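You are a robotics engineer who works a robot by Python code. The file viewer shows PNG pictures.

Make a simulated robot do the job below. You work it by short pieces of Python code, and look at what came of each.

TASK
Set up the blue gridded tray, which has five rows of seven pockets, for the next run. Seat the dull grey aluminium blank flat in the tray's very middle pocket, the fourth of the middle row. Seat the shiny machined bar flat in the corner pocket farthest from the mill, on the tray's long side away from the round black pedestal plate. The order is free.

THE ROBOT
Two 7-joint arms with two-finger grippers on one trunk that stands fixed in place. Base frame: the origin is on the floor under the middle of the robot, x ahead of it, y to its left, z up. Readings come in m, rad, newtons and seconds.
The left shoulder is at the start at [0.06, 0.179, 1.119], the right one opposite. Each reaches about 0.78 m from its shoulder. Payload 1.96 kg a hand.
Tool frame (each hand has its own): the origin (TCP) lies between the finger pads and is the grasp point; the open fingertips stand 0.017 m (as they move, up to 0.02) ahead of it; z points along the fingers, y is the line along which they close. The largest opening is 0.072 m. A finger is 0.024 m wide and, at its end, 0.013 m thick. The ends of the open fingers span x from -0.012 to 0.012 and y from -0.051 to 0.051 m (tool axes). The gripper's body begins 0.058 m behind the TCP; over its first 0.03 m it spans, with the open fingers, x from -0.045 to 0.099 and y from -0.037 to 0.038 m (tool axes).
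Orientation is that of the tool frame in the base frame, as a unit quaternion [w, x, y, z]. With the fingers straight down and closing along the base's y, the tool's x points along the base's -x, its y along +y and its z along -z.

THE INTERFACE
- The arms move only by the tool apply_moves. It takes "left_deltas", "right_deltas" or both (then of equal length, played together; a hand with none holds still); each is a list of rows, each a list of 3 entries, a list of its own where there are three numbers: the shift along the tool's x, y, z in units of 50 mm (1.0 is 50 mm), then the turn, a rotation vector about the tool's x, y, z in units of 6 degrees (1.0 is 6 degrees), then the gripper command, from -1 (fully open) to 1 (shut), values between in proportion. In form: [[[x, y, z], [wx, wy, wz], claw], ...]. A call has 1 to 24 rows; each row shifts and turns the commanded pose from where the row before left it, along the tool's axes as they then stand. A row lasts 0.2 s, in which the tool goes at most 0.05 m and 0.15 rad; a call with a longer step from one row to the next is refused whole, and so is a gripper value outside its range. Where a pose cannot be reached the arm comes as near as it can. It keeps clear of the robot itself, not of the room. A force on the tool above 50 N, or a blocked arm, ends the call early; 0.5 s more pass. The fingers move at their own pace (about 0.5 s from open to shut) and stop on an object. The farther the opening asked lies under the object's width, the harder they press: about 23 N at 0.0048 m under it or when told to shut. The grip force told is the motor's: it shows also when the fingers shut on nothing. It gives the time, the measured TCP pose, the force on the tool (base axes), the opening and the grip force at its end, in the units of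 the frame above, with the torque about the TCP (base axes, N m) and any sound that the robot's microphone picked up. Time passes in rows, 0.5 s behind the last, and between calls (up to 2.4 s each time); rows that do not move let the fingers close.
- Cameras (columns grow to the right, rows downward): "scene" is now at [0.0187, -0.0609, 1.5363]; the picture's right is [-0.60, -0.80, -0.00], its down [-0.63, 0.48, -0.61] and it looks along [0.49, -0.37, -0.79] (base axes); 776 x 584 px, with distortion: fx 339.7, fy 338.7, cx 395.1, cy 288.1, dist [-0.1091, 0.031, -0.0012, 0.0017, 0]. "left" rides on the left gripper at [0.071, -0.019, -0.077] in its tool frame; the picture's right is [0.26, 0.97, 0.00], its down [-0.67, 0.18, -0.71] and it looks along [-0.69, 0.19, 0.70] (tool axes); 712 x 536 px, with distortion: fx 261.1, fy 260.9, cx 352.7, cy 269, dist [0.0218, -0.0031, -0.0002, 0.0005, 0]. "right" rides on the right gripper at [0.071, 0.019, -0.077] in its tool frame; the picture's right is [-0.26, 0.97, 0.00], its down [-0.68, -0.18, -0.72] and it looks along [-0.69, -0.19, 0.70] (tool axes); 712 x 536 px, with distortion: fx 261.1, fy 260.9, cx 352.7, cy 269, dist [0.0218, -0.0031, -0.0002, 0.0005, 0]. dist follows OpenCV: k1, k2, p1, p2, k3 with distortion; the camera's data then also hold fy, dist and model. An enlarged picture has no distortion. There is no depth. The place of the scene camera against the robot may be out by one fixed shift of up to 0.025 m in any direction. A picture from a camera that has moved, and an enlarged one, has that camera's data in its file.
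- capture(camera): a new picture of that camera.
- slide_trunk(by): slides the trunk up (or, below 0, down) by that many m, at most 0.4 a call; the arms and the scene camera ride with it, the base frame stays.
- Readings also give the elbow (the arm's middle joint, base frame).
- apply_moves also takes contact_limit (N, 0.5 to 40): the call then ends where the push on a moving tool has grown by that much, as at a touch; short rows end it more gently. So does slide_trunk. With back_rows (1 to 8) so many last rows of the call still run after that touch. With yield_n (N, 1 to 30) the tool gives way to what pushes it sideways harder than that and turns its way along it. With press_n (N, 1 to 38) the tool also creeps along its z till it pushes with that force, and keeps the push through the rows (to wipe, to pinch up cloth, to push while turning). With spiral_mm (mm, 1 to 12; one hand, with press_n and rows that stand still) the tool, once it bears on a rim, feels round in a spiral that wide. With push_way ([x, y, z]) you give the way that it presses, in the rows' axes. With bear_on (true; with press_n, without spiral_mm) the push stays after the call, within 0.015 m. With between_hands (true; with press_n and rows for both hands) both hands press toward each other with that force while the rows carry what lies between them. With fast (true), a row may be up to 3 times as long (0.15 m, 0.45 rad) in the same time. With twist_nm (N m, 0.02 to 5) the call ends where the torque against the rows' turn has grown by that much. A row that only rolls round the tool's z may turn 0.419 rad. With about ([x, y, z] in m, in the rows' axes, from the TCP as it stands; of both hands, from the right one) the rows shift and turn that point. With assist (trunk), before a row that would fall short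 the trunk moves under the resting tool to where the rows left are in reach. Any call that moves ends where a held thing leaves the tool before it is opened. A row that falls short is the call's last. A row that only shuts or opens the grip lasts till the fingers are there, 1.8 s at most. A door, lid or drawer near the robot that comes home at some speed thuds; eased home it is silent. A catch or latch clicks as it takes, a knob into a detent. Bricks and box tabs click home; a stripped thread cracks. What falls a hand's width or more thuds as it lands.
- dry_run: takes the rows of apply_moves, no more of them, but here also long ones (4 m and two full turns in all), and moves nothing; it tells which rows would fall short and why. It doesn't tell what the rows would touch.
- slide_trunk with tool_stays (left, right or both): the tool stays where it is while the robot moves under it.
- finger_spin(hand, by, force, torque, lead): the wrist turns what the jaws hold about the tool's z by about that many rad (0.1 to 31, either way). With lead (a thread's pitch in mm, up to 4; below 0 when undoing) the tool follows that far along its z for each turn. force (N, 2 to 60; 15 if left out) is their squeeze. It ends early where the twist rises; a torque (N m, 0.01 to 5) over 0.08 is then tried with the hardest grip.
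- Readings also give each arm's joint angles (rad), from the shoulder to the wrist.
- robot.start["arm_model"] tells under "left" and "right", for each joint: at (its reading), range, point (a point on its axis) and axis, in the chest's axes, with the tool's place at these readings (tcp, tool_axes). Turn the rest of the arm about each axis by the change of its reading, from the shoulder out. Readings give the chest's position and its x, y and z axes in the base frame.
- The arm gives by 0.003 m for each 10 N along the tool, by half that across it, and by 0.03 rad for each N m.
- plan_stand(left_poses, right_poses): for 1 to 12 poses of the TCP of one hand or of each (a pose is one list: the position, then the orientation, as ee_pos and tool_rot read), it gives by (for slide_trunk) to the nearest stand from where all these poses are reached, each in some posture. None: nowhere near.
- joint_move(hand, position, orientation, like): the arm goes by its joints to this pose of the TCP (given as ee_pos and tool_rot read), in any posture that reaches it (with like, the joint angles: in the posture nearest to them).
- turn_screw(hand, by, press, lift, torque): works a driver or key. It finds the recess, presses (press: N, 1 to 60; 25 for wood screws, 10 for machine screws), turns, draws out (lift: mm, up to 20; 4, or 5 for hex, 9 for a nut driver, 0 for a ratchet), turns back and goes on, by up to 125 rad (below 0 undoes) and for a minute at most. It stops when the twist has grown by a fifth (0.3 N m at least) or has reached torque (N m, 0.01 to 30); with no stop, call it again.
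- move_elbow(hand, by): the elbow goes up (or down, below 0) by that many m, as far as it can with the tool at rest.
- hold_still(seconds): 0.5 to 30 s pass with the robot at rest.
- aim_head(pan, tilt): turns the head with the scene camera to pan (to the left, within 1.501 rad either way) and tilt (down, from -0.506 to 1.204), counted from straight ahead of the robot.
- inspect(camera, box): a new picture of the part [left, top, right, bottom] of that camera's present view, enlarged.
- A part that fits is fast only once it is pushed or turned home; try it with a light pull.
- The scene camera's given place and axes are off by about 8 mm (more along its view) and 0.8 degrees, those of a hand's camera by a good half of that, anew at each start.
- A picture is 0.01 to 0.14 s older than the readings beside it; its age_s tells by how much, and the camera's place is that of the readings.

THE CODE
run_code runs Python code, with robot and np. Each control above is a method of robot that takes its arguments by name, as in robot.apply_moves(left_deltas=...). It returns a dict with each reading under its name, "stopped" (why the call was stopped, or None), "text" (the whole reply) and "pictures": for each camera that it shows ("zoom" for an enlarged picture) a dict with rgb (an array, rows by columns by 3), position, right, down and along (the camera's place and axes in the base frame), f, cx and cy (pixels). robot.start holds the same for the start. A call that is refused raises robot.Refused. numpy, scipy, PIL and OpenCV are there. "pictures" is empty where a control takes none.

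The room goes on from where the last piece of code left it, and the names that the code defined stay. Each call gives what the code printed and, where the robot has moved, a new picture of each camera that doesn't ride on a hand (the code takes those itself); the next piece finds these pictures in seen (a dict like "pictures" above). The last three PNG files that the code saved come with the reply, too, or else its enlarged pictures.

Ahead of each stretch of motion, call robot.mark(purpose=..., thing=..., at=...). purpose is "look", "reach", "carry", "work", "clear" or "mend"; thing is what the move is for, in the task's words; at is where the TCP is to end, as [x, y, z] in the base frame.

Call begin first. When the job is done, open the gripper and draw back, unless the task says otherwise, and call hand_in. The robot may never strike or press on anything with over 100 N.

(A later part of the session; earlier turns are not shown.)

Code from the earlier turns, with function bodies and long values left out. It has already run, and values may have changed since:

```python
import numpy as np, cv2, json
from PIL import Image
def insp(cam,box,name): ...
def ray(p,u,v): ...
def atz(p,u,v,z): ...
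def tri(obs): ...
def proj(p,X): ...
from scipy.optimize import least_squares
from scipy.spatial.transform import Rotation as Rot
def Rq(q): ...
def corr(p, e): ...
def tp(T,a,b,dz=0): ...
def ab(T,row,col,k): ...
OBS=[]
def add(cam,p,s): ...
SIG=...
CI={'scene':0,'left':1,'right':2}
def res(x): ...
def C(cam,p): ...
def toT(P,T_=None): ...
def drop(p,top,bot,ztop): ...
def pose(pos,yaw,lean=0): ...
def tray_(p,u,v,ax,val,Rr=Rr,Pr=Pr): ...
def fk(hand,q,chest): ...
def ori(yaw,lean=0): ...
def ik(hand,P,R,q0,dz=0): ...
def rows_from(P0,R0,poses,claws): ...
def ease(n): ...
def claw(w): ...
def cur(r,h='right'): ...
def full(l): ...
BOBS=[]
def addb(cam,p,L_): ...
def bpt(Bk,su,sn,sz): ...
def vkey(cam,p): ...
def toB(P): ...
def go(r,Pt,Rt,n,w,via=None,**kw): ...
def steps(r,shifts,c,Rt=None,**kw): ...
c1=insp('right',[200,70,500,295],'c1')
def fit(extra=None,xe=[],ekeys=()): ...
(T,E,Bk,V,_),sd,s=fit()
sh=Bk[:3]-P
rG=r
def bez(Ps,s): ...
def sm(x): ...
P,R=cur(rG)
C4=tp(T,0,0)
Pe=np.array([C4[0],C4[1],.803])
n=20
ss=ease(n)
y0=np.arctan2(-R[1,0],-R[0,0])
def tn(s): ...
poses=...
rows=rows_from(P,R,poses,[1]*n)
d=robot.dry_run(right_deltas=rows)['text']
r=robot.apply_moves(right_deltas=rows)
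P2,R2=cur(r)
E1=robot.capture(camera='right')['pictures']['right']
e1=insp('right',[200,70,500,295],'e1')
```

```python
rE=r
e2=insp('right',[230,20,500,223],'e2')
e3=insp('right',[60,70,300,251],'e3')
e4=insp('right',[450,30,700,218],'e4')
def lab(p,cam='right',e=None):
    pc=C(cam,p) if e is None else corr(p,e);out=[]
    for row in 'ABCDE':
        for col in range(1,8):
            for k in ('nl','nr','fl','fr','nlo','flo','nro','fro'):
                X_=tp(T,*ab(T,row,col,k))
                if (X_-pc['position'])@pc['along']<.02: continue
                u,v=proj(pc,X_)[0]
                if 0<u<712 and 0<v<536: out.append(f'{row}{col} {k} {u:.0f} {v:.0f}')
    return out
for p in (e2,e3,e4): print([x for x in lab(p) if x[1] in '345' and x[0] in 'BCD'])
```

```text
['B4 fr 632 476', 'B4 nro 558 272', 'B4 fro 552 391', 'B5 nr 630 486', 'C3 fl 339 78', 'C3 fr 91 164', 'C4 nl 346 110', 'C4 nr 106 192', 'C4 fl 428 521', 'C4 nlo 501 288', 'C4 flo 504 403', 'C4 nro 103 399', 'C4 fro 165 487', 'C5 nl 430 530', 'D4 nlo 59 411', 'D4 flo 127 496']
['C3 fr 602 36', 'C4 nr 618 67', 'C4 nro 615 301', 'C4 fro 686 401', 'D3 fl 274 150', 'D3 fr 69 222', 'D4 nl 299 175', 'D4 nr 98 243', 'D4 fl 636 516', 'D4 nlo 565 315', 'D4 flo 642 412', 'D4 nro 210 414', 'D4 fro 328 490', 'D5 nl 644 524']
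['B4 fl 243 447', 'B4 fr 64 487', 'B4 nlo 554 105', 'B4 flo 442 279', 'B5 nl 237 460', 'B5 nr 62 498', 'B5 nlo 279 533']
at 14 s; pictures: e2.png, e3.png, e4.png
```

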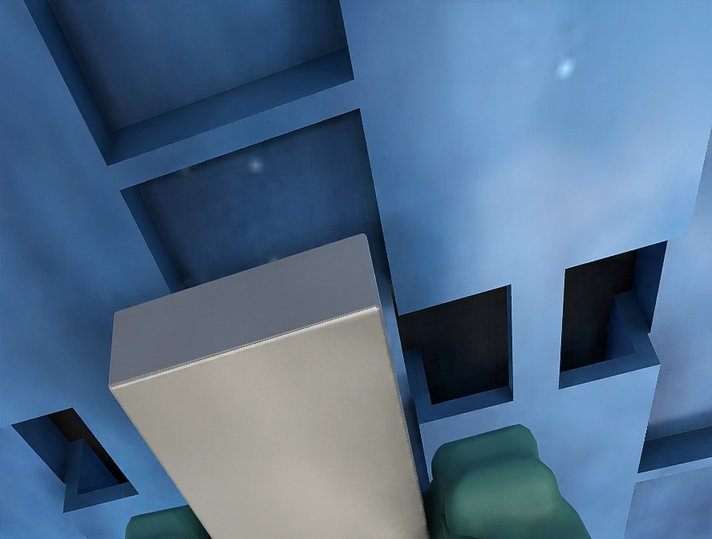

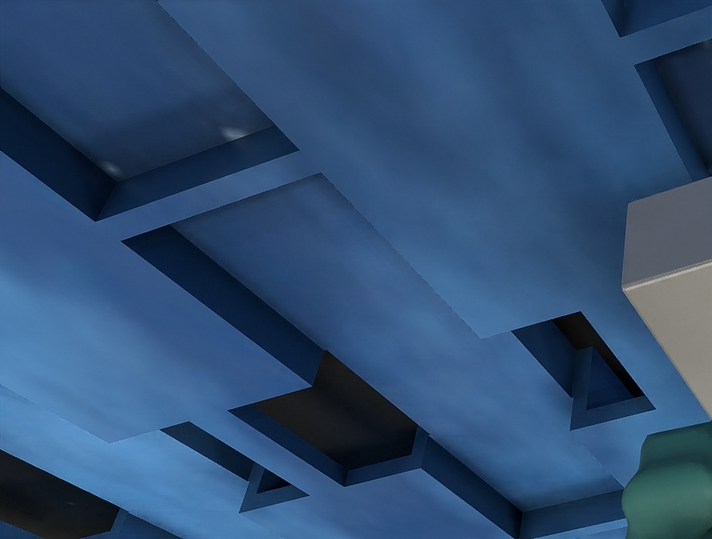

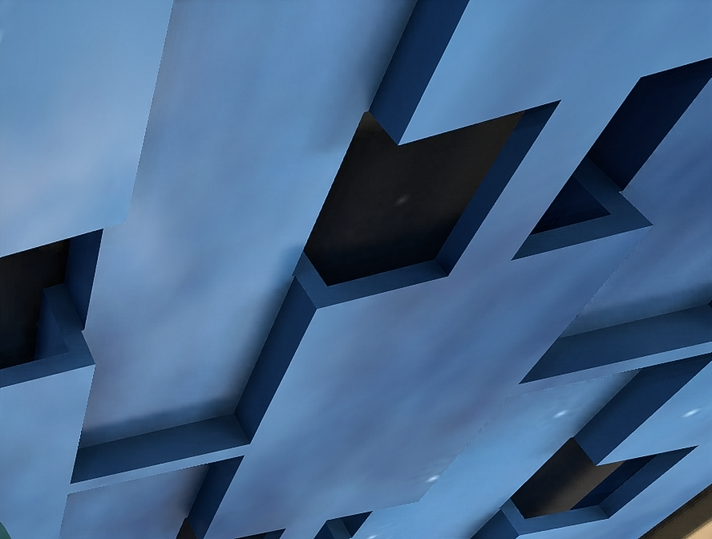

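```python
add('right',e2,'C3 fl 354 79;C3 fr 107 165;C4 nl 360 108;C4 nr 120 190;C4 nlo 511 284;C4 flo 513 401;B4 nro 565 268;B4 fro 559 389;B4 fr 637 473;B5 nr 636 483;D4 nlo 73 407;D4 flo 138 495')
add('right',e3,'C3 fr 620 38;C4 nr 634 66;D3 fl 299 151;D3 fr 95 222;D4 nl 322 173;D4 nr 121 241;D4 nlo 581 311;D4 flo 656 409;D4 nro 228 410;D4 fro 344 487;E4 nlo 189 421;E4 flo 310 496')
add('right',e4,'B4 fl 250 443;B4 fr 71 483;B4 nlo 561 100;B4 flo 448 276;B5 nl 244 455;B5 nr 69 494;A4 fro 511 260;A4 nro 641 77;A4 fr 519 383;B5 nlo 285 529')
(T,E,Bk,V,_),sd,s=fit()
print(T,sd[0],E,Bk,sd[2],sep='\n');print(np.sqrt(np.mean(s.fun**2)),np.abs(s.fun).max())
def CV(p): return corr(p,E[2]+V.get(vkey('right',p),0))
def box_pts(x,dims,S):
    return (np.array(S)*[dims[0]/2,dims[1]/2,-dims[2]])@Rot.from_euler('ZYX',x[3:6]).as_matrix().T+x[:3]
def fitbox(obs,dims,x0,cv=None):
    cv=cv or CV
    def f(x): return np.concatenate([proj(cv(p),box_pts(x,dims,[S]))[0]-uv for p,S,uv in obs])
    s=least_squares(f,x0,x_scale=.01);return s.x,s.fun
ob=[(e1,(-1,-1,0),(169,233)),(e1,(-1,1,0),(412,160)),(e1,(1,-1,0),(352,499)),(e1,(1,1,0),(479,475)),(e1,(-1,-1,1),(174,165)),(e1,(-1,1,1),(400,94)),
    (e2,(-1,-1,0),(110,387)),(e2,(-1,1,0),(378,307)),(e2,(-1,-1,1),(115,313)),(e2,(-1,1,1),(366,233))]
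xb,fr=fitbox(ob,Bk[4:7],np.r_[.56,-.275,.79,-.39,0,0]);print(xb,fr.round(1))
print('blank in tray',toT(xb[:3]),'yaw',xb[3]-T[3],'pitch,roll',xb[4:6])
P,R=cur(rE);print('TCP in tray',toT(P),'blank in tool',R.T@(xb[:3]-P))
print('depth',drop(CV(e2),(107,165),(112,133),T[2]),drop(CV(e2),(354,79),(347,46),T[2]),drop(CV(e3),(95,222),(118,181),T[2]))
```

```text
[ 0.5605 -0.2746  0.758  -0.3894  0.0861  0.0751  0.0829  0.0319  0.0239  0.0175]
[0.0007 0.0006 0.0011 0.0021 0.0002 0.0001 0.0002 0.0001 0.0001 0.0001]
[[ 0.0034 -0.0113  0.0081 -0.0013 -0.0153 -0.0061]
 [ 0.0019  0.0025 -0.0104 -0.0018 -0.0032  0.002 ]
 [-0.0014  0.0005  0.0041  0.0006 -0.0017 -0.0002]]
[ 0.2822 -0.5267  0.7503  1.3202  0.081   0.0297  0.0125]
[0.0005 0.0005 0.0011 0.0024 0.0002 0.0001 0.0001]
0.6543895154367803 2.5993989782913642
[ 0.5601 -0.2752  0.7933 -0.3877 -0.0069 -0.0129] [ 0.3 -0.6  0.2  0.6 -0.2  0.7  0.7 -0.4  0.6 -0.2 -0.9 -0.5 -0.6  0.4  1.2  0.6  0.3 -0.8 -1.4  0.1]
blank in tray [-0.0001 -0.0007  0.0352] yaw 0.0016855228459006222 pitch,roll [-0.0069 -0.0129]
TCP in tray [-0.001  -0.0014  0.047 ] blank in tool [0.0027 0.0008 0.0115]
depth (np.float64(0.0076), np.float64(0.0002)) (np.float64(0.008), np.float64(0.0001)) (np.float64(0.0082), np.float64(0.0))
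at 14 s; pictures: none, as the robot has not moved
```

```python
def tool_for(r,xb,Pdes,Rdes):
    P,R=cur(r);Rb=Rot.from_euler('ZYX',xb[3:6]).as_matrix();D=Rdes@Rb.T
    return Pdes+D@(P-xb[:3]),D@R
Rtray=Rot.from_euler('z',T[3]).as_matrix()
Pt,Rt=tool_for(rE,xb,tp(T,0,0,.0125+.003),Rtray)
r=go(rE,Pt,Rt,4,1)
g1=insp('right',[200,70,500,295],'g1')
g3=insp('right',[20,130,270,318],'g3')
g4=insp('right',[430,90,680,278],'g4')
for p in (g1,g3,g4): print([x for x in lab(p) if x[1] in '345' and x[0] in 'BCD'])
```

```text
t 15.3 stopped None pos [ 0.5593 -0.2758  0.7847] err [-0.     -0.0007 -0.0005] [0.0006 0.0019 0.002 ] F [0.2, -0.7, -1.2] M [0.0, 0.01, 0.0] open 0.0302 22.4
['B4 fr 670 380', 'B4 nro 612 212', 'B4 fro 600 312', 'B5 nr 668 387', 'B5 fr 627 520', 'B5 nro 583 460', 'B5 fro 579 495', 'C3 fl 412 51', 'C3 fr 168 130', 'C4 nl 417 77', 'C4 nr 180 152', 'C4 fl 479 420', 'C4 fr 350 447', 'C4 nlo 558 226', 'C4 flo 556 322', 'C4 nro 175 325', 'C4 fro 233 397', 'C5 nl 480 426', 'C5 nr 353 452', 'C5 nlo 552 466', 'C5 flo 552 500', 'C5 nro 323 510', 'D4 fl 190 480', 'D4 fr 82 502', 'D4 nlo 134 336', 'D4 flo 197 406', 'D5 nl 196 485', 'D5 nr 90 507', 'D5 nlo 297 515']
['D3 fl 371 92', 'D3 fr 160 161', 'D4 nl 395 113', 'D4 nr 189 178', 'D4 fr 604 433', 'D4 nlo 666 232', 'D4 nro 305 326', 'D4 fro 427 389', 'D5 nr 613 438', 'D5 nro 625 493', 'D5 fro 675 519']
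['B4 fl 346 360', 'B4 fr 157 399', 'B4 nlo 704 35', 'B4 flo 567 202', 'B4 nro 86 196', 'B4 fro 72 317', 'B5 nl 339 370', 'B5 nr 154 409', 'B5 nlo 377 435', 'B5 flo 334 487', 'B5 nro 51 497', 'C4 nlo 21 213', 'C4 flo 18 330', 'C5 nlo 14 504']
at 15 s; pictures: scene, g1.png, g3.png, g4.png
```

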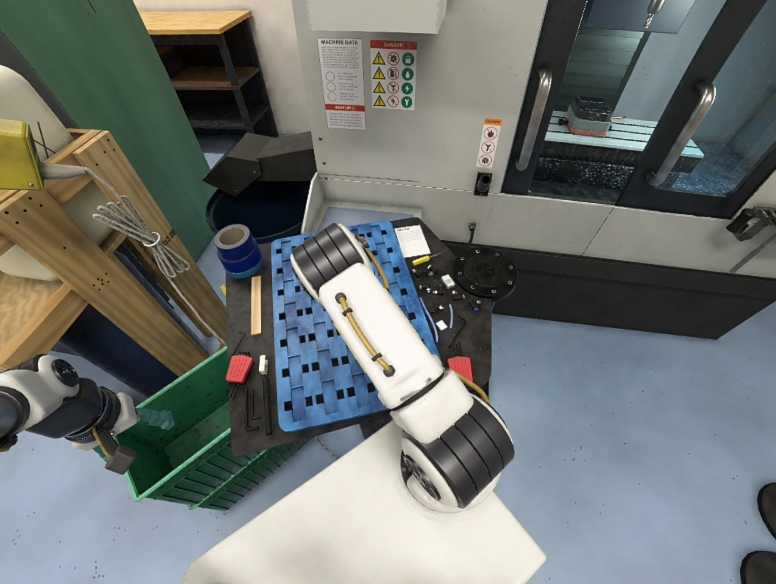

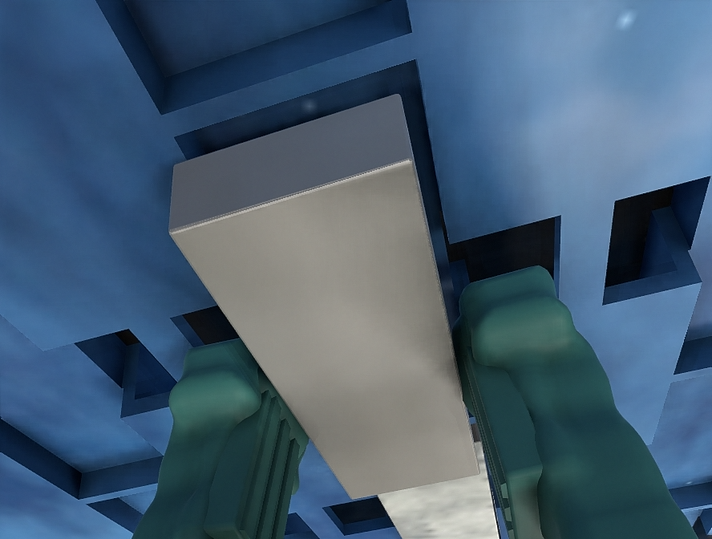

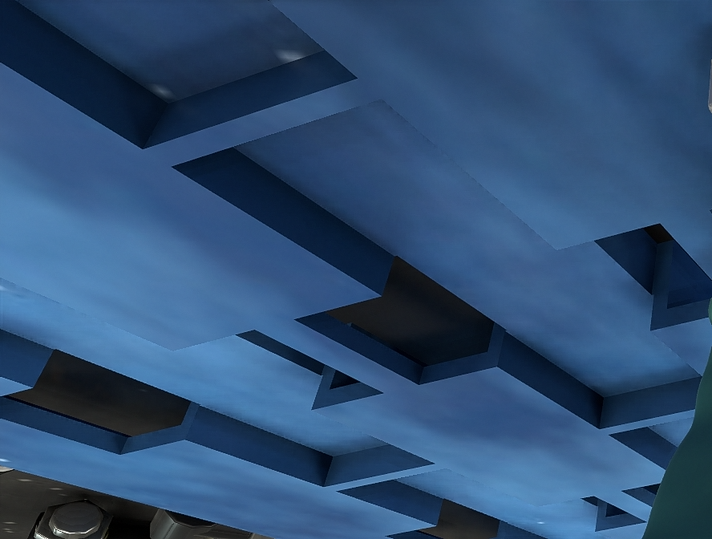

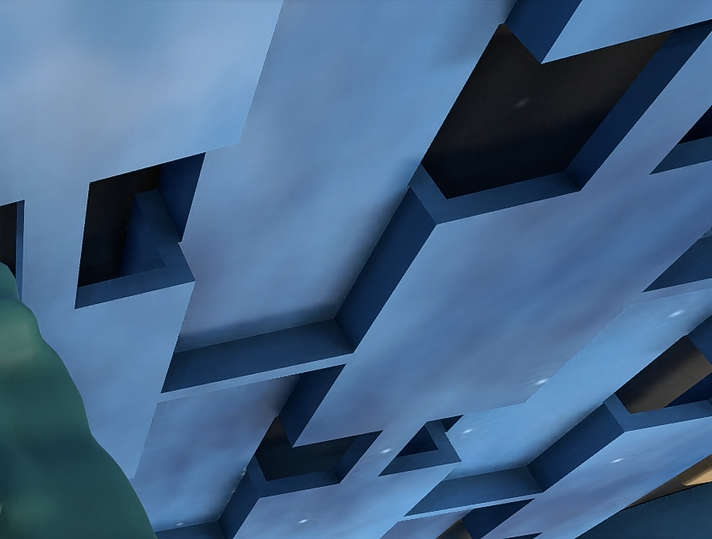

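```python
rH=r
add('right',g1,'C3 fl 412 33;C3 fr 161 114;C4 nl 416 59;C4 nr 173 137;C4 nlo 561 215;C4 nro 170 318;B4 nro 615 200;B4 fro 602 304;B4 fr 674 374;D4 nlo 128 329;C5 nro 323 507')
add('right',g3,'D3 fl 358 78;D3 fr 142 149;D4 nl 382 99;D4 nr 171 167;D4 nlo 660 223;D4 nro 294 319;D4 fro 418 384;D4 fr 599 429;D5 nr 609 434;E4 nlo 254 330;E4 flo 384 393')
add('right',g4,'B4 fl 354 352;B4 fr 161 393;B4 flo 581 190;B4 nro 90 182;B4 fro 74 309;B5 nl 346 364;B5 nr 158 402;B5 nlo 383 430;B5 flo 339 483;C4 nlo 24 200')
(T,E,Bk,V,_),sd,s=fit()
print(T,E[2],Bk,V[vkey('right',g1)],V[vkey('right',e1)],sep='\n');print(np.sqrt(np.mean(s.fun**2)),np.abs(s.fun).max())
def like(p,z):  # picture z's intrinsics with p's place
    q=dict(z)
    for k in('position','right','down','along'): q[k]=p[k]
    return q
obH=[(like(g1,p),S,uv) for p,S,uv in ob]
xb,fr=fitbox(obH,Bk[4:7],np.r_[.56,-.275,.77,-.39,0,0]);print(xb,fr.round(1))
print('blank in tray',toT(xb[:3]),'yaw',xb[3]-T[3],'pitch,roll',xb[4:6])
print(toT(box_pts(xb,Bk[4:7],[(-1,-1,1),(-1,1,1),(1,-1,1),(1,1,1)])),T[6:8]/2)
```

```text
[ 0.5599 -0.2741  0.758  -0.3882  0.086   0.075   0.0829  0.0319  0.0238  0.0175]
[-0.0014  0.0006  0.0045  0.0006 -0.0007 -0.0009]
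[ 0.2822 -0.5263  0.7503  1.3214  0.0809  0.0297  0.0124]
[ 0.0001  0.0004  0.001  -0.0008 -0.0001 -0.0001]
[-0.0002 -0.     -0.0011  0.0007 -0.0016  0.0008]
0.6455845936177624 2.622956801153673
[ 0.5598 -0.2758  0.7736 -0.386   0.0002 -0.0035] [ 0.3 -0.6  0.2  0.6 -0.2  0.7  0.7 -0.4  0.6 -0.2 -0.9 -0.5 -0.6  0.4  1.2  0.6  0.3 -0.8 -1.4  0.1]
blank in tray [ 0.0005 -0.0016  0.0156] yaw 0.002152811661227938 pitch,roll [ 0.0002 -0.0035]
[[-0.0399 -0.0165  0.0032]
 [-0.04    0.0132  0.0031]
 [ 0.041  -0.0164  0.0032]
 [ 0.041   0.0133  0.0031]] [0.0414 0.0159]
at 15 s; pictures: none, as the robot has not moved
```

```python
from scipy.ndimage import map_coordinates, gaussian_filter
def tray_edges():
    L,W,nl,nw=T[6]/2,T[7]/2,T[8]/2,T[9];pts=[]
    poly=[(-L,-W),(-nl,-W),(-nl,-W-nw),(nl,-W-nw),(nl,-W),(L,-W),(L,W),(nl,W),(nl,W+nw),(-nl,W+nw),(-nl,W),(-L,W)]
    for i in range(5):
        for j in range(7):
            c=np.array([(j-3)*T[4],(2-i)*T[5]])
            for k in range(12):
                p,q=np.array(poly[k]),np.array(poly[(k+1)%12]);t=(q-p)/np.linalg.norm(q-p)
                for f in (.2,.35,.5,.65,.8): pts.append(np.r_[c+p+(q-p)*f,t,t[1],-t[0]])  # outward normal
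    return np.array(pts)
def track(pics,e0=None,show=None,maxd=.22):
    ED=tray_edges();e=E[2].copy() if e0 is None else e0.copy()
    X0=tp(T,ED[:,0],ED[:,1]);X1=tp(T,ED[:,0]+ED[:,2]*.001,ED[:,1]+ED[:,3]*.001);X2=tp(T,ED[:,0]+ED[:,4]*.001,ED[:,1]+ED[:,5]*.001)
    ims=[gaussian_filter(p['rgb'].astype(float),(.8,.8,0)) for p in pics]
    for wmm in (2.2,1.5,.8,.5,.4):
        M=[]
        for p,im in zip(pics,ims):
            pc=corr(p,e);dep=(X0-pc['position'])@pc['along'];dist=np.linalg.norm(X0-pc['position'],axis=1)
            u0,u1,u2=proj(pc,X0),proj(pc,X1),proj(pc,X2)
            face=((pc['position']-X0)*(X2-X0)).sum(1)<0
            ok=(dep>.02)&(dist<maxd)&(u0[:,0]>12)&(u0[:,0]<700)&(u0[:,1]>12)&(u0[:,1]<525)&(face|(np.abs(ED[:,0]-np.round(ED[:,0]/T[4])*T[4])<.013))
            for i in np.where(ok)[0]:
                t=u1[i]-u0[i];t/=np.linalg.norm(t);nn=np.array([t[1],-t[0]]);nn*=np.sign(nn@(u2[i]-u0[i]))
                w=max(2,wmm*.001*p['f']/dep[i]);d=np.arange(-w-2,w+2.01,.25)
                prof=0
                for o in (-1.5,0,1.5):
                    xy=u0[i]+d[:,None]*nn+o*t
                    prof=prof+np.stack([map_coordinates(im[...,c],[xy[:,1],xy[:,0]],order=1,mode='nearest') for c in range(3)],1)/3
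                hi,lo=prof[16:],prof[:-16];g=(prof[12:-4]-prof[4:-12])[:,2]
                good=(hi[:,2]>hi[:,1]*1.2)&(hi[:,2]>hi[:,0]*1.4)&((lo[:,2]>lo[:,1]*1.2)|(lo.max(1)<45))
                g2=np.where(good,g,0);k=g2.argmax()
                if g2[k]<9 or k==0 or k==len(g)-1 or g[k]<g[k-1] or g[k]<g[k+1]: continue
                den=g[k-1]-2*g[k]+g[k+1];off=0 if den==0 else .5*(g[k-1]-g[k+1])/den
                M.append((p,i,u0[i]+(d[8+k]+off*.25)*nn,nn))
        def f(x):
            r=[]
            for p in pics:
                m=[a for a in M if a[0] is p]
                if m: r+=list(((proj(corr(p,x),X0[[a[1] for a in m]])-np.array([a[2] for a in m]))*np.array([a[3] for a in m])).sum(1))
            return np.r_[r,(x-E[2])/np.array([.002]*3+[.01]*3)*.5]
        s=least_squares(f,e,loss='cauchy',f_scale=max(.5,wmm*1.5),x_scale=.01);e=s.x
    print('track n',len(M),'med',np.median(np.abs(s.fun)).round(2),'inl',(np.abs(s.fun)<1).mean().round(2),'de',e-E[2])
    if show:
        p=pics[0];img=p['rgb'].copy();pc=corr(p,e);dep=(X0-pc['position'])@pc['along']
        for u,v in proj(pc,X0[dep>.02]):
            if 0<u<712 and 0<v<536: cv2.circle(img,(int(round(u)),int(round(v))),1,(255,255,0),-1)
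        Image.fromarray(img).save(show+'.png')
    return e
def held(pic,e,ob,dims):
    P_=np.array(pic['position'])+.09*np.array(pic['along'])
    xb,fr=fitbox([(like(pic,p),S,uv) for p,S,uv in ob],dims,np.r_[P_,T[3],0,0],cv=lambda p:corr(p,e))
    print('held in tray',toT(xb[:3]),'yaw',round(xb[3]-T[3],4),'pitch,roll',xb[4:6],'fit',np.abs(fr).max().round(1));return xb
eH=track([g1,g3,g4]);xb=held(g1,eH,ob,Bk[4:7])
Rtray=Rot.from_euler('z',T[3]).as_matrix()
Pt,Rt=tool_for(rH,xb,tp(T,0,0,.0124+.0015),Rtray)
r=go(rH,Pt,Rt,2,1)
def three(n):
    return [insp('right',[200,70,500,295],n+'1'),robot.inspect(camera='right',box=[20,130,270,318])['pictures']['zoom'],robot.inspect(camera='right',box=[430,90,680,278])['pictures']['zoom']]
hh=three('h');e_=track(hh,show='ho');xb=held(hh[0],e_,ob,Bk[4:7])
```

```text
track n 220 med 0.17 inl 1.0 de [ 0.0002  0.0004  0.001  -0.0005 -0.     -0.0002]
held in tray [ 0.0005 -0.0015  0.0156] yaw 0.0023 pitch,roll [ 0.0006 -0.0035] fit 1.4
t 16.0 stopped None pos [ 0.5608 -0.2744  0.7843] err [ 0.0015 -0.0001  0.0013] [-0.0031  0.0019  0.0023] F [0.5, 0.0, -1.5] M [0.04, 0.02, -0.02] open 0.0302 22.8
track n 214 med 0.18 inl 1.0 de [-0.0014 -0.0002 -0.0007 -0.0001 -0.     -0.0019]
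held in tray [-0.0003  0.0002  0.0149] yaw 0.0015 pitch,roll [ 0.0002 -0.0034] fit 1.4
at 16 s; pictures: scene, h1.png, ho.png
```

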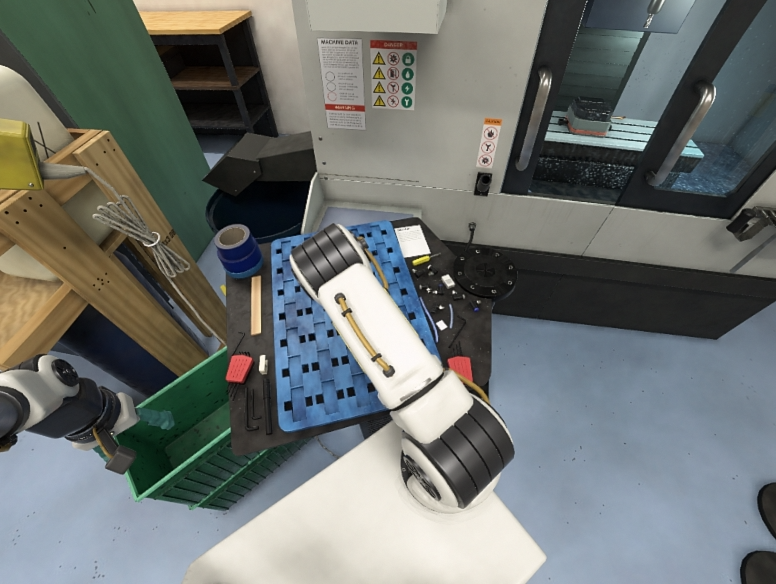

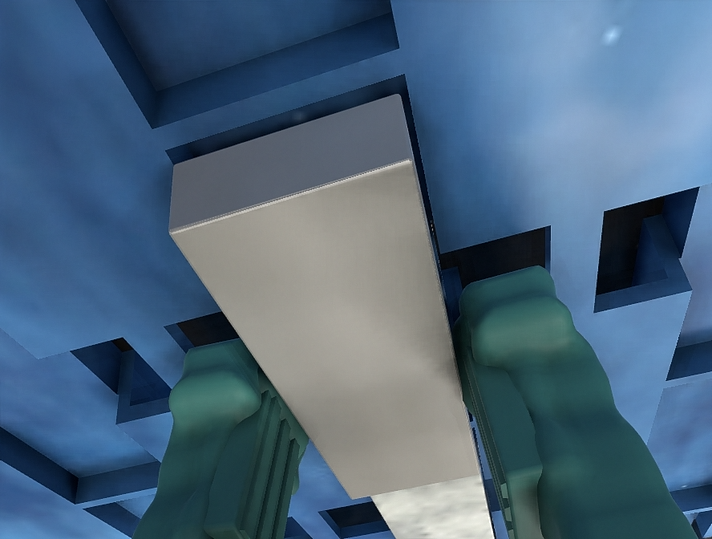

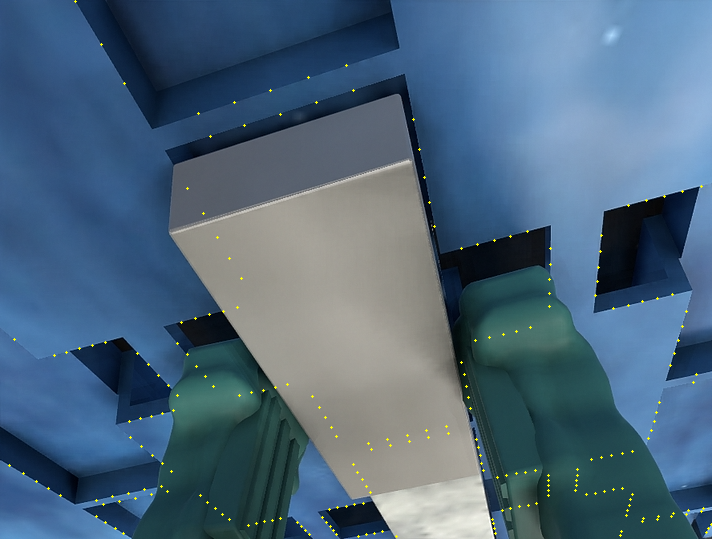

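```python
r=steps(r,[[0,0,-.002]]*3+[[0,0,-.0015]]*2+[[0,0,-.001]]*4,1,contact_limit=4)
hh=three('h');e_=track(hh,show='ho');xb=held(hh[0],e_,ob,Bk[4:7])
```

```text
t 17.2 stopped stopped in row 3 (right hand): the force on the tool changed by as much as was asked; the commanded pose now lies on the row's line, as far along as the tool got pos [ 0.5613 -0.2753  0.7801] err [ 0.0005 -0.0009  0.0088] [-0.0019  0.0004 -0.0003] F [-0.6, 0.2, -0.1] M [-0.01, -0.01, -0.01] open 0.0302 23.0
track n 207 med 0.14 inl 1.0 de [ 0.0007 -0.0005 -0.0003  0.0001 -0.0013  0.0005]
held in tray [0.0005 0.0006 0.0117] yaw 0.0018 pitch,roll [ 0.0014 -0.0032] fit 1.4
at 17 s; pictures: scene, h1.png, ho.png
```

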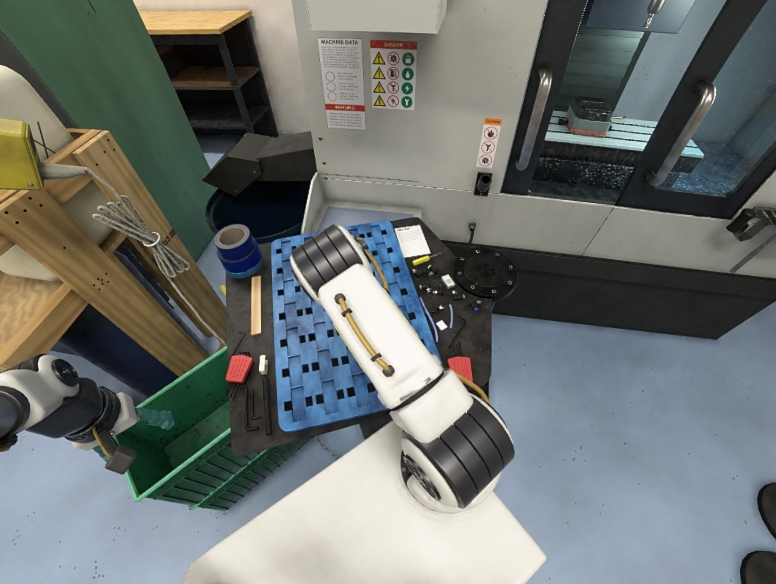

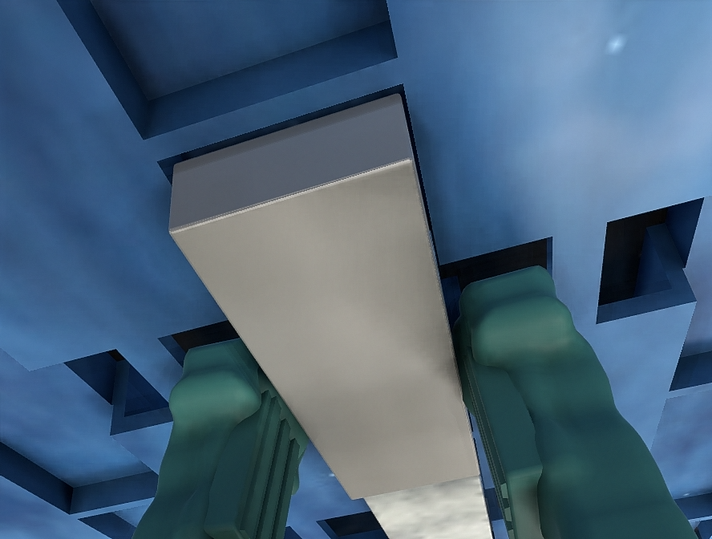

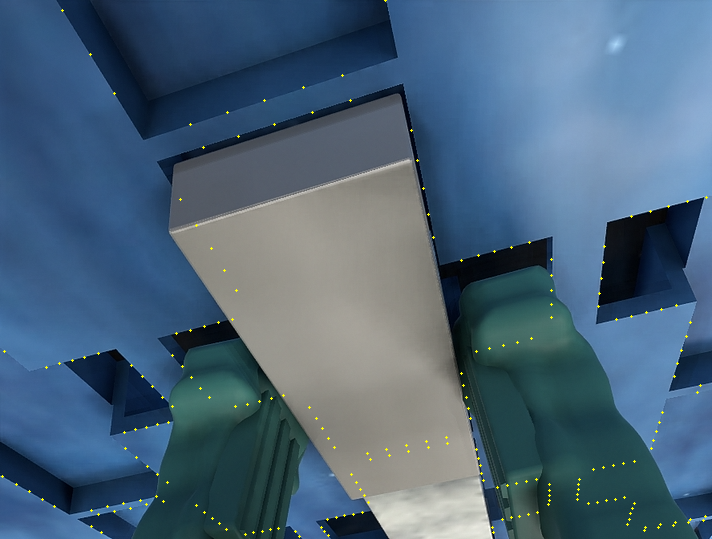

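```python
rI=r;eI=e_.copy();xbI=xb.copy()
i1=insp('right',[365,150,465,225],'i1')
i2=insp('right',[245,185,345,260],'i2')
Pm=robot.capture(camera='left')['pictures']['left'];uv=proj(C('left',Pm),tp(T,0,0))[0];print(uv)
i3=insp('left',[int(uv[0])-35,int(uv[1])-26,int(uv[0])+35,int(uv[1])+26],'i3')
```

```text
[-48.3547 157.2033]
Traceback (most recent call last):
  File "code25", line 5, in <module>
    i3=insp('left',[int(uv[0])-35,int(uv[1])-26,int(uv[0])+35,int(uv[1])+26],'i3')
  File "code2", line 2, in insp
    r=robot.inspect(camera=cam,box=box); p=r['pictures']['zoom']
Refused: -83 is not a number from 0 to 712
at 17 s; pictures: i1.png, i2.png
```

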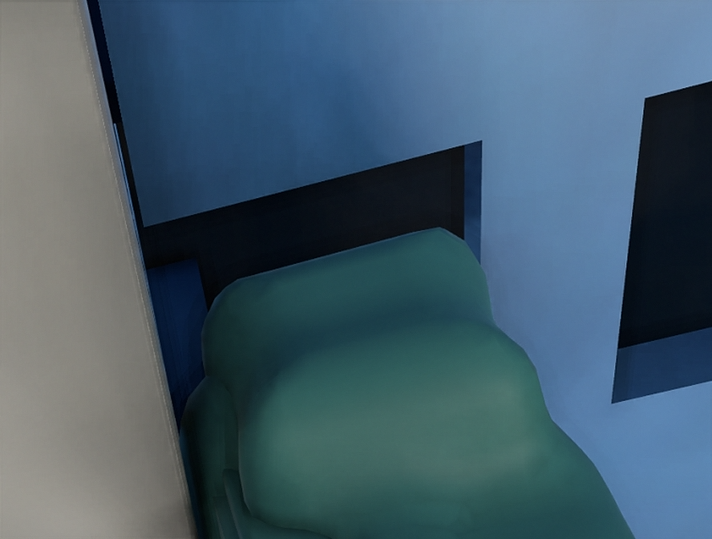

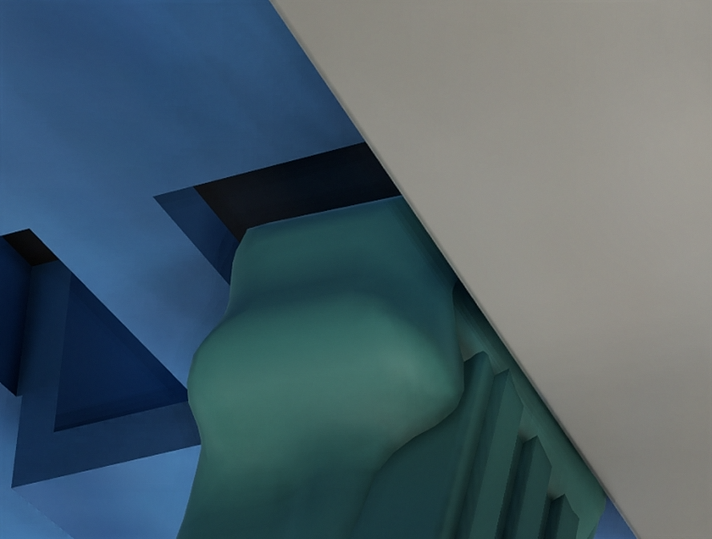

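```python
Rb=Rot.from_euler('ZYX',xbI[3:6]).as_matrix()
def mirror(uv1,uv2):
    o1,d1_=ray(corr(i1,eI),*uv1);o2,d2_=ray(corr(i2,eI),*uv2)
    o1,d1_,o2,d2_=Rb.T@(o1-xbI[:3]),Rb.T@d1_,Rb.T@(o2-xbI[:3]),Rb.T@d2_
    m=np.array([1,-1,1]);A=np.zeros((3,3));b=np.zeros(3)
    for o,d in((o1,d1_),(o2*m,d2_*m)):
        M=np.eye(3)-np.outer(d,d);A+=M;b+=M@o
    x=np.linalg.solve(A,b);return x,np.linalg.norm(M@(x-o)).round(4)
for a_,b_ in [((442,228),(247,230)),((460,240),(247,230)),((493,322),(228,312)),((535,365),(192,365)),((550,418),(201,440)),((230,470),(474,352))]:
    print(a_,mirror(a_,b_))
for uv in [(442,228),(462,242),(480,265),(235,280)]: print(uv,[toT(atz(corr(i1,eI),*uv,T[2]+dz)) for dz in (0,.002)])
for uv in [(247,230),(232,280)]: print(uv,[toT(atz(corr(i2,eI),*uv,T[2]+dz)) for dz in (0,.002)])
print(toT(atz(corr(i1,eI),482,140,T[2])),toT(atz(corr(i2,eI),152,196,T[2])))
print(rI['text'])
```

```text
(442, 228) (array([-0.0069,  0.031 , -0.0122]), np.float64(0.0004))
(460, 240) (array([-0.0047,  0.0321, -0.0136]), np.float64(0.0009))
(493, 322) (array([-0.0063,  0.0322, -0.0062]), np.float64(0.0009))
(535, 365) (array([-0.0083,  0.0331, -0.0013]), np.float64(0.001))
(550, 418) (array([-0.007 ,  0.0332,  0.0021]), np.float64(0.0002))
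(230, 470) (array([-0.005 ,  0.0174, -0.0009]), np.float64(0.0003))
(442, 228) [array([-0.0064,  0.0315,  0.    ]), array([-0.0086,  0.0311,  0.002 ])]
(462, 242) [array([-0.005 ,  0.0326,  0.    ]), array([-0.0072,  0.0322,  0.002 ])]
(480, 265) [array([-0.0028,  0.0336,  0.    ]), array([-0.0051,  0.0331,  0.002 ])]
(235, 280) [array([-0.0064,  0.0203,  0.    ]), array([-0.0085,  0.0202,  0.002 ])]
(247, 230) [array([-0.0074, -0.0299,  0.    ]), array([-0.0095, -0.0287,  0.002 ])]
(232, 280) [array([-0.0035, -0.0331,  0.    ]), array([-0.0057, -0.0317,  0.002 ])]
[-0.0119  0.0336  0.    ] [-0.012  -0.0335  0.    ]
time: 17.2
left_ee_pos: [0.3686, 0.1915, 1.0093]
left_tool_rot: [0.0, 0.0, 1.0, 0.001]
left_contact_force: [-1.2, 0.1, -0.8]
left_moment: [0.0, -0.01, -0.02]
left_opening: 0.0718
left_finger_force: 0.1
left_joint angles: [-0.131, 0.075, -0.176, 2.246, 0.016, 0.822, -0.056]
left_elbow: [0.1135, 0.176, 1.3857]
right_ee_pos: [0.5613, -0.2753, 0.7801]
right_tool_rot: [0.148, 0.193, 0.97, -0.024]
right_contact_force: [-0.6, 0.2, -0.1]
right_moment: [-0.01, -0.01, -0.01]
right_opening: 0.0302
right_finger_force: 23.0
right_joint angles: [-0.045, 1.136, -0.286, 1.471, 0.588, 0.304, -0.188]
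right_elbow: [0.3164, -0.1739, 1.2033]
right joints allow a turn about the tool's z of: [3.491, -4.014]
trunk travel left (down, up): [-0.664, 0.326]
chest position: [0.002, -0.001, 1.1189]
chest axes: [[1.0, 0.0, -0.0022], [0.0, 1.0, 0.0002], [0.0022, -0.0002, 1.0]]
head pan, tilt: [-0.648, 0.908]
stopped in row 3 (right hand): the force on the tool changed by as much as was asked; the commanded pose now lies on the row's line, as far along as the tool got
at 17 s; pictures: none, as the robot has not moved
```

```python
def tv(a,b,z=0): return Rtray@np.array([a,b,z])*1e-3
r=steps(rI,[tv(-.6,-.7,.2),tv(0,0,-.5)]+[tv(0,0,-1.2)]*8,1,contact_limit=4)
hh=three('h');e_=track(hh,show='ho');xb=held(hh[0],e_,ob,Bk[4:7])
```

```text
t 19.6 stopped stopped in row 9 (right hand): the force on the tool changed by as much as was asked; the commanded pose now lies on the row's line, as far along as the tool got pos [ 0.5607 -0.2743  0.7767] err [0.0002 0.0014 0.0065] [-0.0017  0.     -0.0026] F [0.7, -0.9, 0.5] M [-0.07, -0.02, -0.04] open 0.0302 22.6
track n 184 med 0.16 inl 1.0 de [ 0.0004 -0.0009 -0.0014 -0.0004 -0.0019 -0.0009]
held in tray [-0.0007  0.0004  0.0076] yaw -0.0005 pitch,roll [-0.0014 -0.0049] fit 1.4
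at 20 s; pictures: scene, h1.png, ho.png
```

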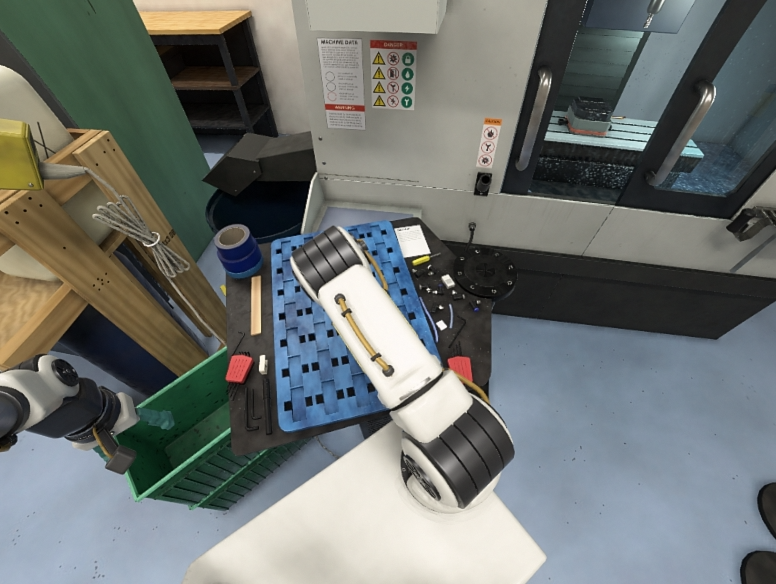

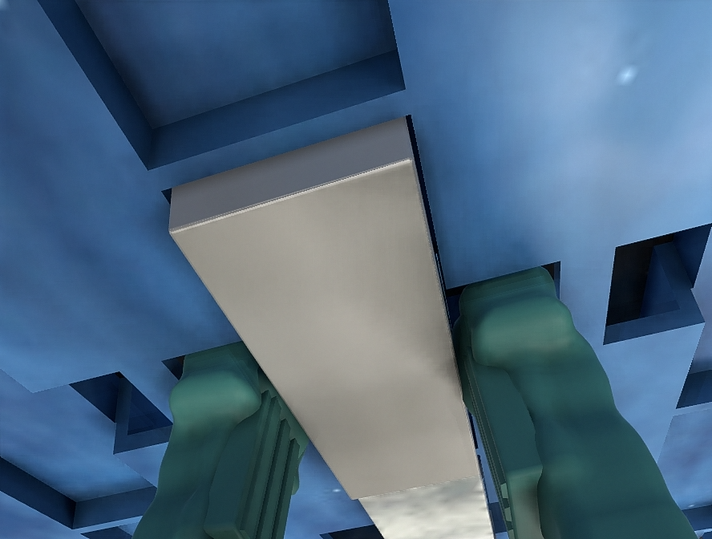

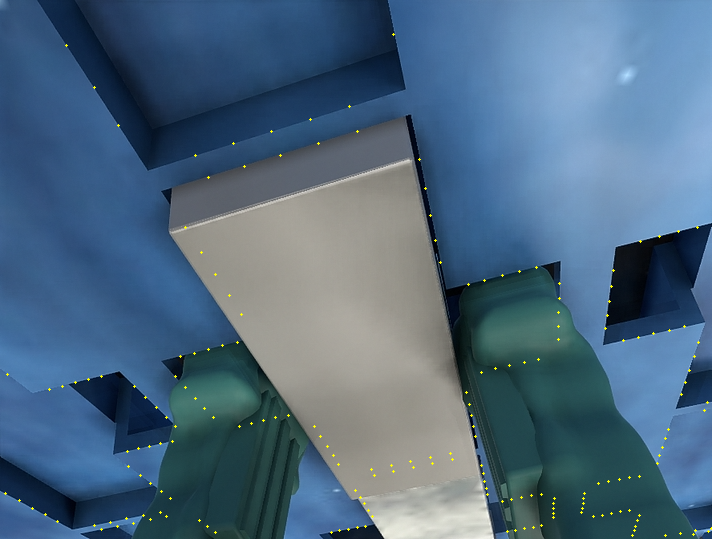

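```python
rJ=r;eJ=e_.copy();xbJ=xb.copy()
PJ,RJ=cur(rJ)
robot.mark(purpose='clear',thing='dull grey aluminium blank',at=[float(v) for v in PJ+[0,0,.02]])
r=steps(r,[tv(0,0,0)]*2,claw(.0337))
hh=three('h');e_=track(hh,show='ho')
```

```text
t 20.5 stopped None pos [ 0.5594 -0.2737  0.7777] err [-0.0013  0.0006  0.001 ] [ 0.005 -0.005  0.001] F [0.0, 0.6, -0.5] M [-0.01, -0.03, -0.02] open 0.0339 0.2
track n 179 med 0.13 inl 1.0 de [-0.0014  0.0003  0.0002  0.0002  0.001   0.0012]
at 21 s; pictures: scene, h1.png, ho.png
```

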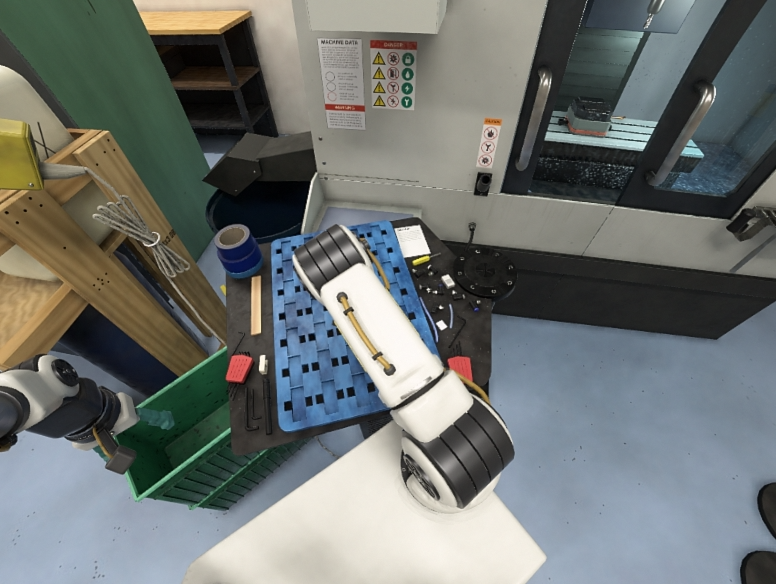

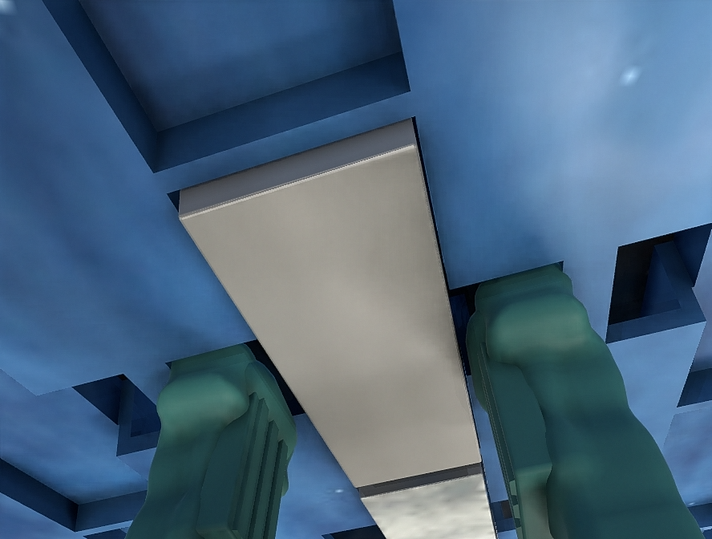

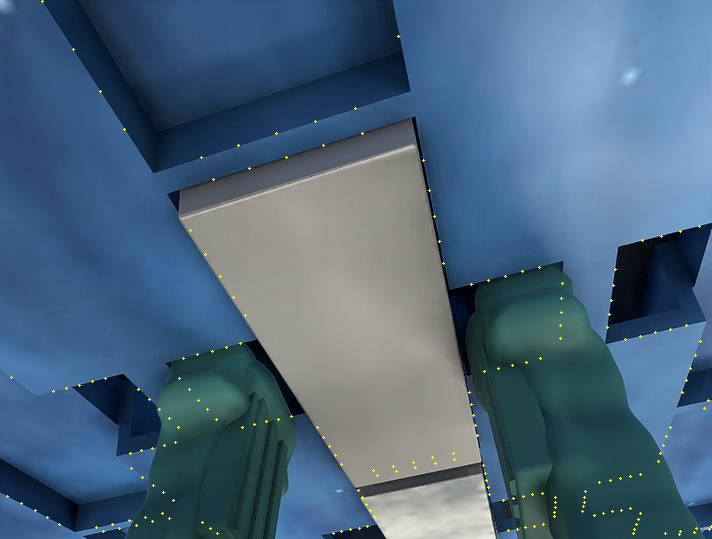

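```python
rK=r;eK=e_.copy()
for uv in [(180,217),(415,146),(357,488),(481,461)]: print(toT(atz(corr(hh[0],eK),*uv,T[2]+.0044)))
ob2=[(hh[0],(-1,-1,0),(180,217)),(hh[0],(-1,1,0),(415,146)),(hh[0],(1,-1,0),(357,488)),(hh[0],(1,1,0),(481,461))]
xb=held(hh[0],eK,ob2,Bk[4:7])
def tcp_true(r,p,e):
    P,R=cur(r);a,b=corr(p,E[2]),corr(p,e)
    Ra=np.stack([a['right'],a['down'],a['along']],1);Rb_=np.stack([b['right'],b['down'],b['along']],1);D=Rb_@Ra.T
    return b['position']+D@(P-a['position']),D@R
Pt_,Rt_=tcp_true(rK,hh[0],eK);print('TCP in tray',toT(Pt_),Rot.from_matrix(Rt_@ori(T[3],.3).T).as_rotvec())
P,R=cur(rK)
R4=ori(T[3],.4)
seq=[(P+[0,0,.015],R),(tp(T,T[4]-.004,0,.032),R4),(tp(T,T[4]-.004,0,.017),R4),(tp(T,T[4]-.004,0,.06),R4),(tp(T,-T[4],T[5],.07),R4),(tp(T,-3*T[4]-.004,2*T[5],.045),R4),(tp(T,-3*T[4]-.004,2*T[5],.017),R4),(tp(T,-3*T[4]-.02,2*T[5],.12),R4)]
print(robot.dry_run(right_deltas=rows_from(P,R,seq,[claw(.0337)]*len(seq)))['text'])
```

```text
[-0.0409 -0.0141  0.0044]
[-0.0409  0.0153  0.0044]
[ 0.0405 -0.0138  0.0044]
[0.0396 0.0156 0.0044]
held in tray [-0.0001  0.0007  0.004 ] yaw 0.0046 pitch,roll [-0.0047  0.0001] fit 1.0
TCP in tray [-0.0006 -0.0011  0.0197] [ 0.0142 -0.0105 -0.0043]
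every row is in reach
at 21 s; pictures: scene
```

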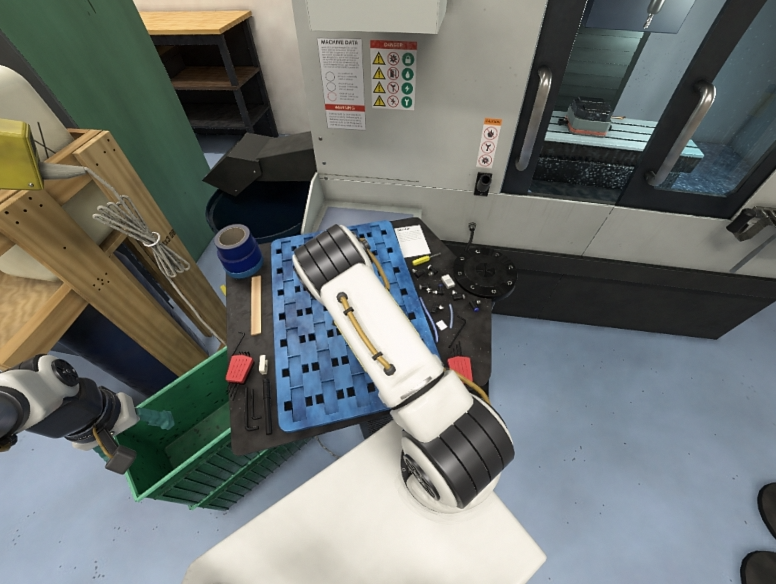

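```python
P,R=cur(rK);Pt_,Rt_=tcp_true(rK,hh[0],eK)
G=np.array([0,.0008,.018])
goal=tp(T,T[4]-.004,-.0008,.0315);dP=goal-Pt_;d=Rtray.T@dP;print(d)
rv=Rot.from_matrix(R4@R.T).as_rotvec()
way=[(0,.006),(.02,.014),(.2,.018),(.5,.019),(.78,.018),(.95,.015),(1,d[2])]
poses=[(P+Rtray@np.array([d[0]*f,d[1]*f,z]),Rot.from_rotvec(rv*f).as_matrix()@R) for f,z in way]
robot.mark(purpose='reach',thing='shiny machined bar',at=[float(v) for v in tp(T,T[4]-.004,0,.018)])
r=robot.apply_moves(right_deltas=rows_from(P,R,poses,[claw(.0337)]*len(poses)));print(r['stopped'],r['right_ee_pos'],r['right_contact_force'],r['right_opening'],r['right_joint angles'])
hh=three('h');e_=track(hh,show='ho');rL=r
Pt_,Rt_=tcp_true(r,hh[0],e_);print('TCP',toT(Pt_)-[T[4],0,0],'G',toT(Pt_+Rt_@G)-[T[4],0,0],Rtray.T@Rot.from_matrix(Rt_@R4.T).as_rotvec())
```

```text
[0.0826 0.0003 0.0118]
None [0.6376, -0.3046, 0.7887] [-0.5, -0.5, 0.3] 0.0339 [-0.016, 1.347, -0.386, 1.033, 0.552, 0.452, -0.072]
track n 234 med 0.12 inl 1.0 de [ 0.     -0.     -0.0005  0.0014 -0.0014 -0.0006]
TCP [-0.0031  0.0013  0.0307] G [0.0038 0.002  0.014 ] [-0.0004  0.0078 -0.0047]
at 22 s; pictures: scene, h1.png, ho.png
```

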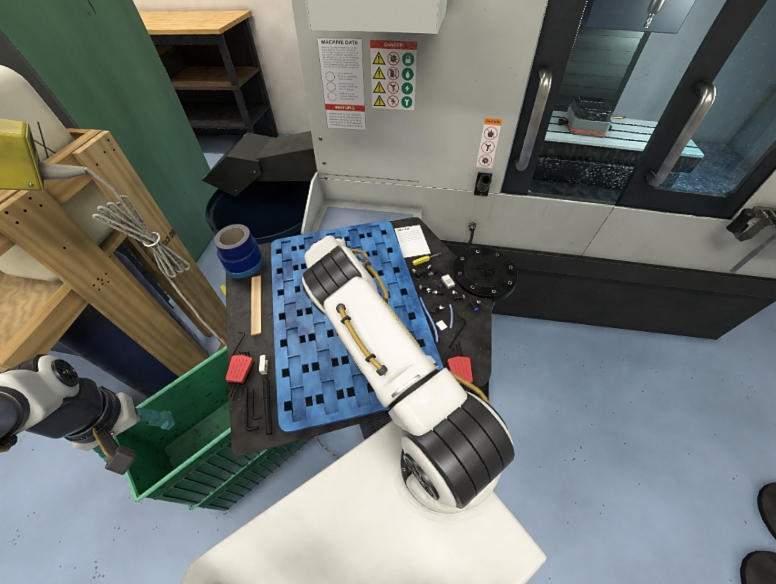

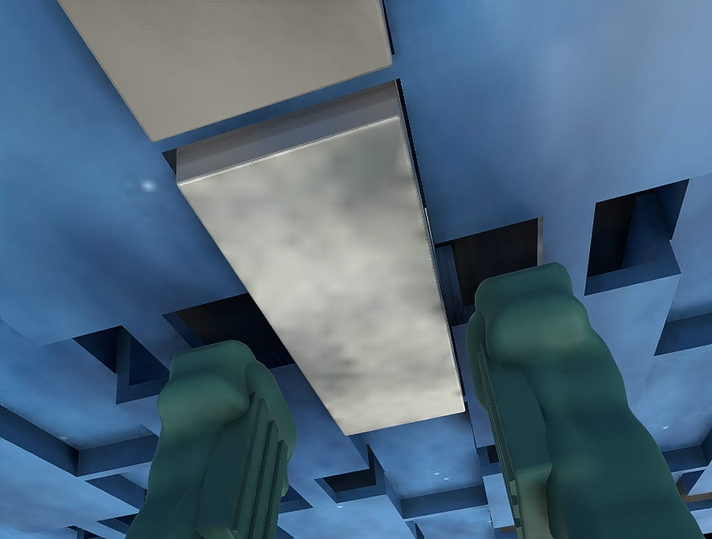

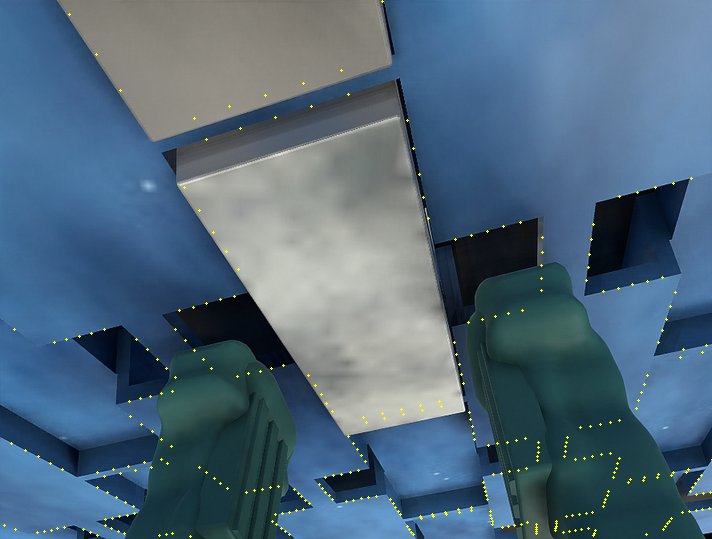

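```python
eL=e_.copy();hL=hh[0]
obB=[(hL,(-1,-1,0),(177,185)),(hL,(-1,1,0),(398,117)),(hL,(1,-1,0),(345,436)),(hL,(1,1,0),(464,411))]
xbar=held(hL,eL,obB,Bk[4:7]);print(toT(xbar[:3])-[T[4],0,0])
def show(r,hh,e_,col,row,Rn):
    Pt_,Rt_=tcp_true(r,hh[0],e_);o=np.array([(col-4)*T[4],row*T[5],0])
    print('TCP',toT(Pt_)-o,'G',toT(Pt_+Rt_@G)-o,Rtray.T@Rot.from_matrix(Rt_@Rn.T).as_rotvec());return Pt_,Rt_
P,R=cur(rL);Pt_,Rt_=tcp_true(rL,hL,eL)
goal=tp(T,T[4]-.004,-.0008+.0002,.0275)
r=go(rL,P+(goal-Pt_),R4@Rt_.T@R,2,claw(.0337))
hh=three('h');e_=track(hh);show(r,hh,e_,5,0,R4);
```

```text
held in tray [0.087  0.0002 0.0041] yaw 0.0001 pitch,roll [-0.0029 -0.0078] fit 0.1
[0.0011 0.0002 0.0041]
t 23.1 stopped None pos [ 0.6361 -0.3078  0.7863] err [ 0.0001 -0.0018  0.0008] [-0.0014 -0.0003 -0.0032] F [-0.9, -0.7, -0.2] M [-0.02, -0.04, 0.01] open 0.0339 0.1
track n 236 med 0.13 inl 1.0 de [-0.0003 -0.0001 -0.0002 -0.0019 -0.0006 -0.    ]
TCP [-0.003  -0.0027  0.0284] G [ 0.0041 -0.0019  0.0119] [-0.0012 -0.0042 -0.003 ]
at 23 s; pictures: scene, h1.png
```

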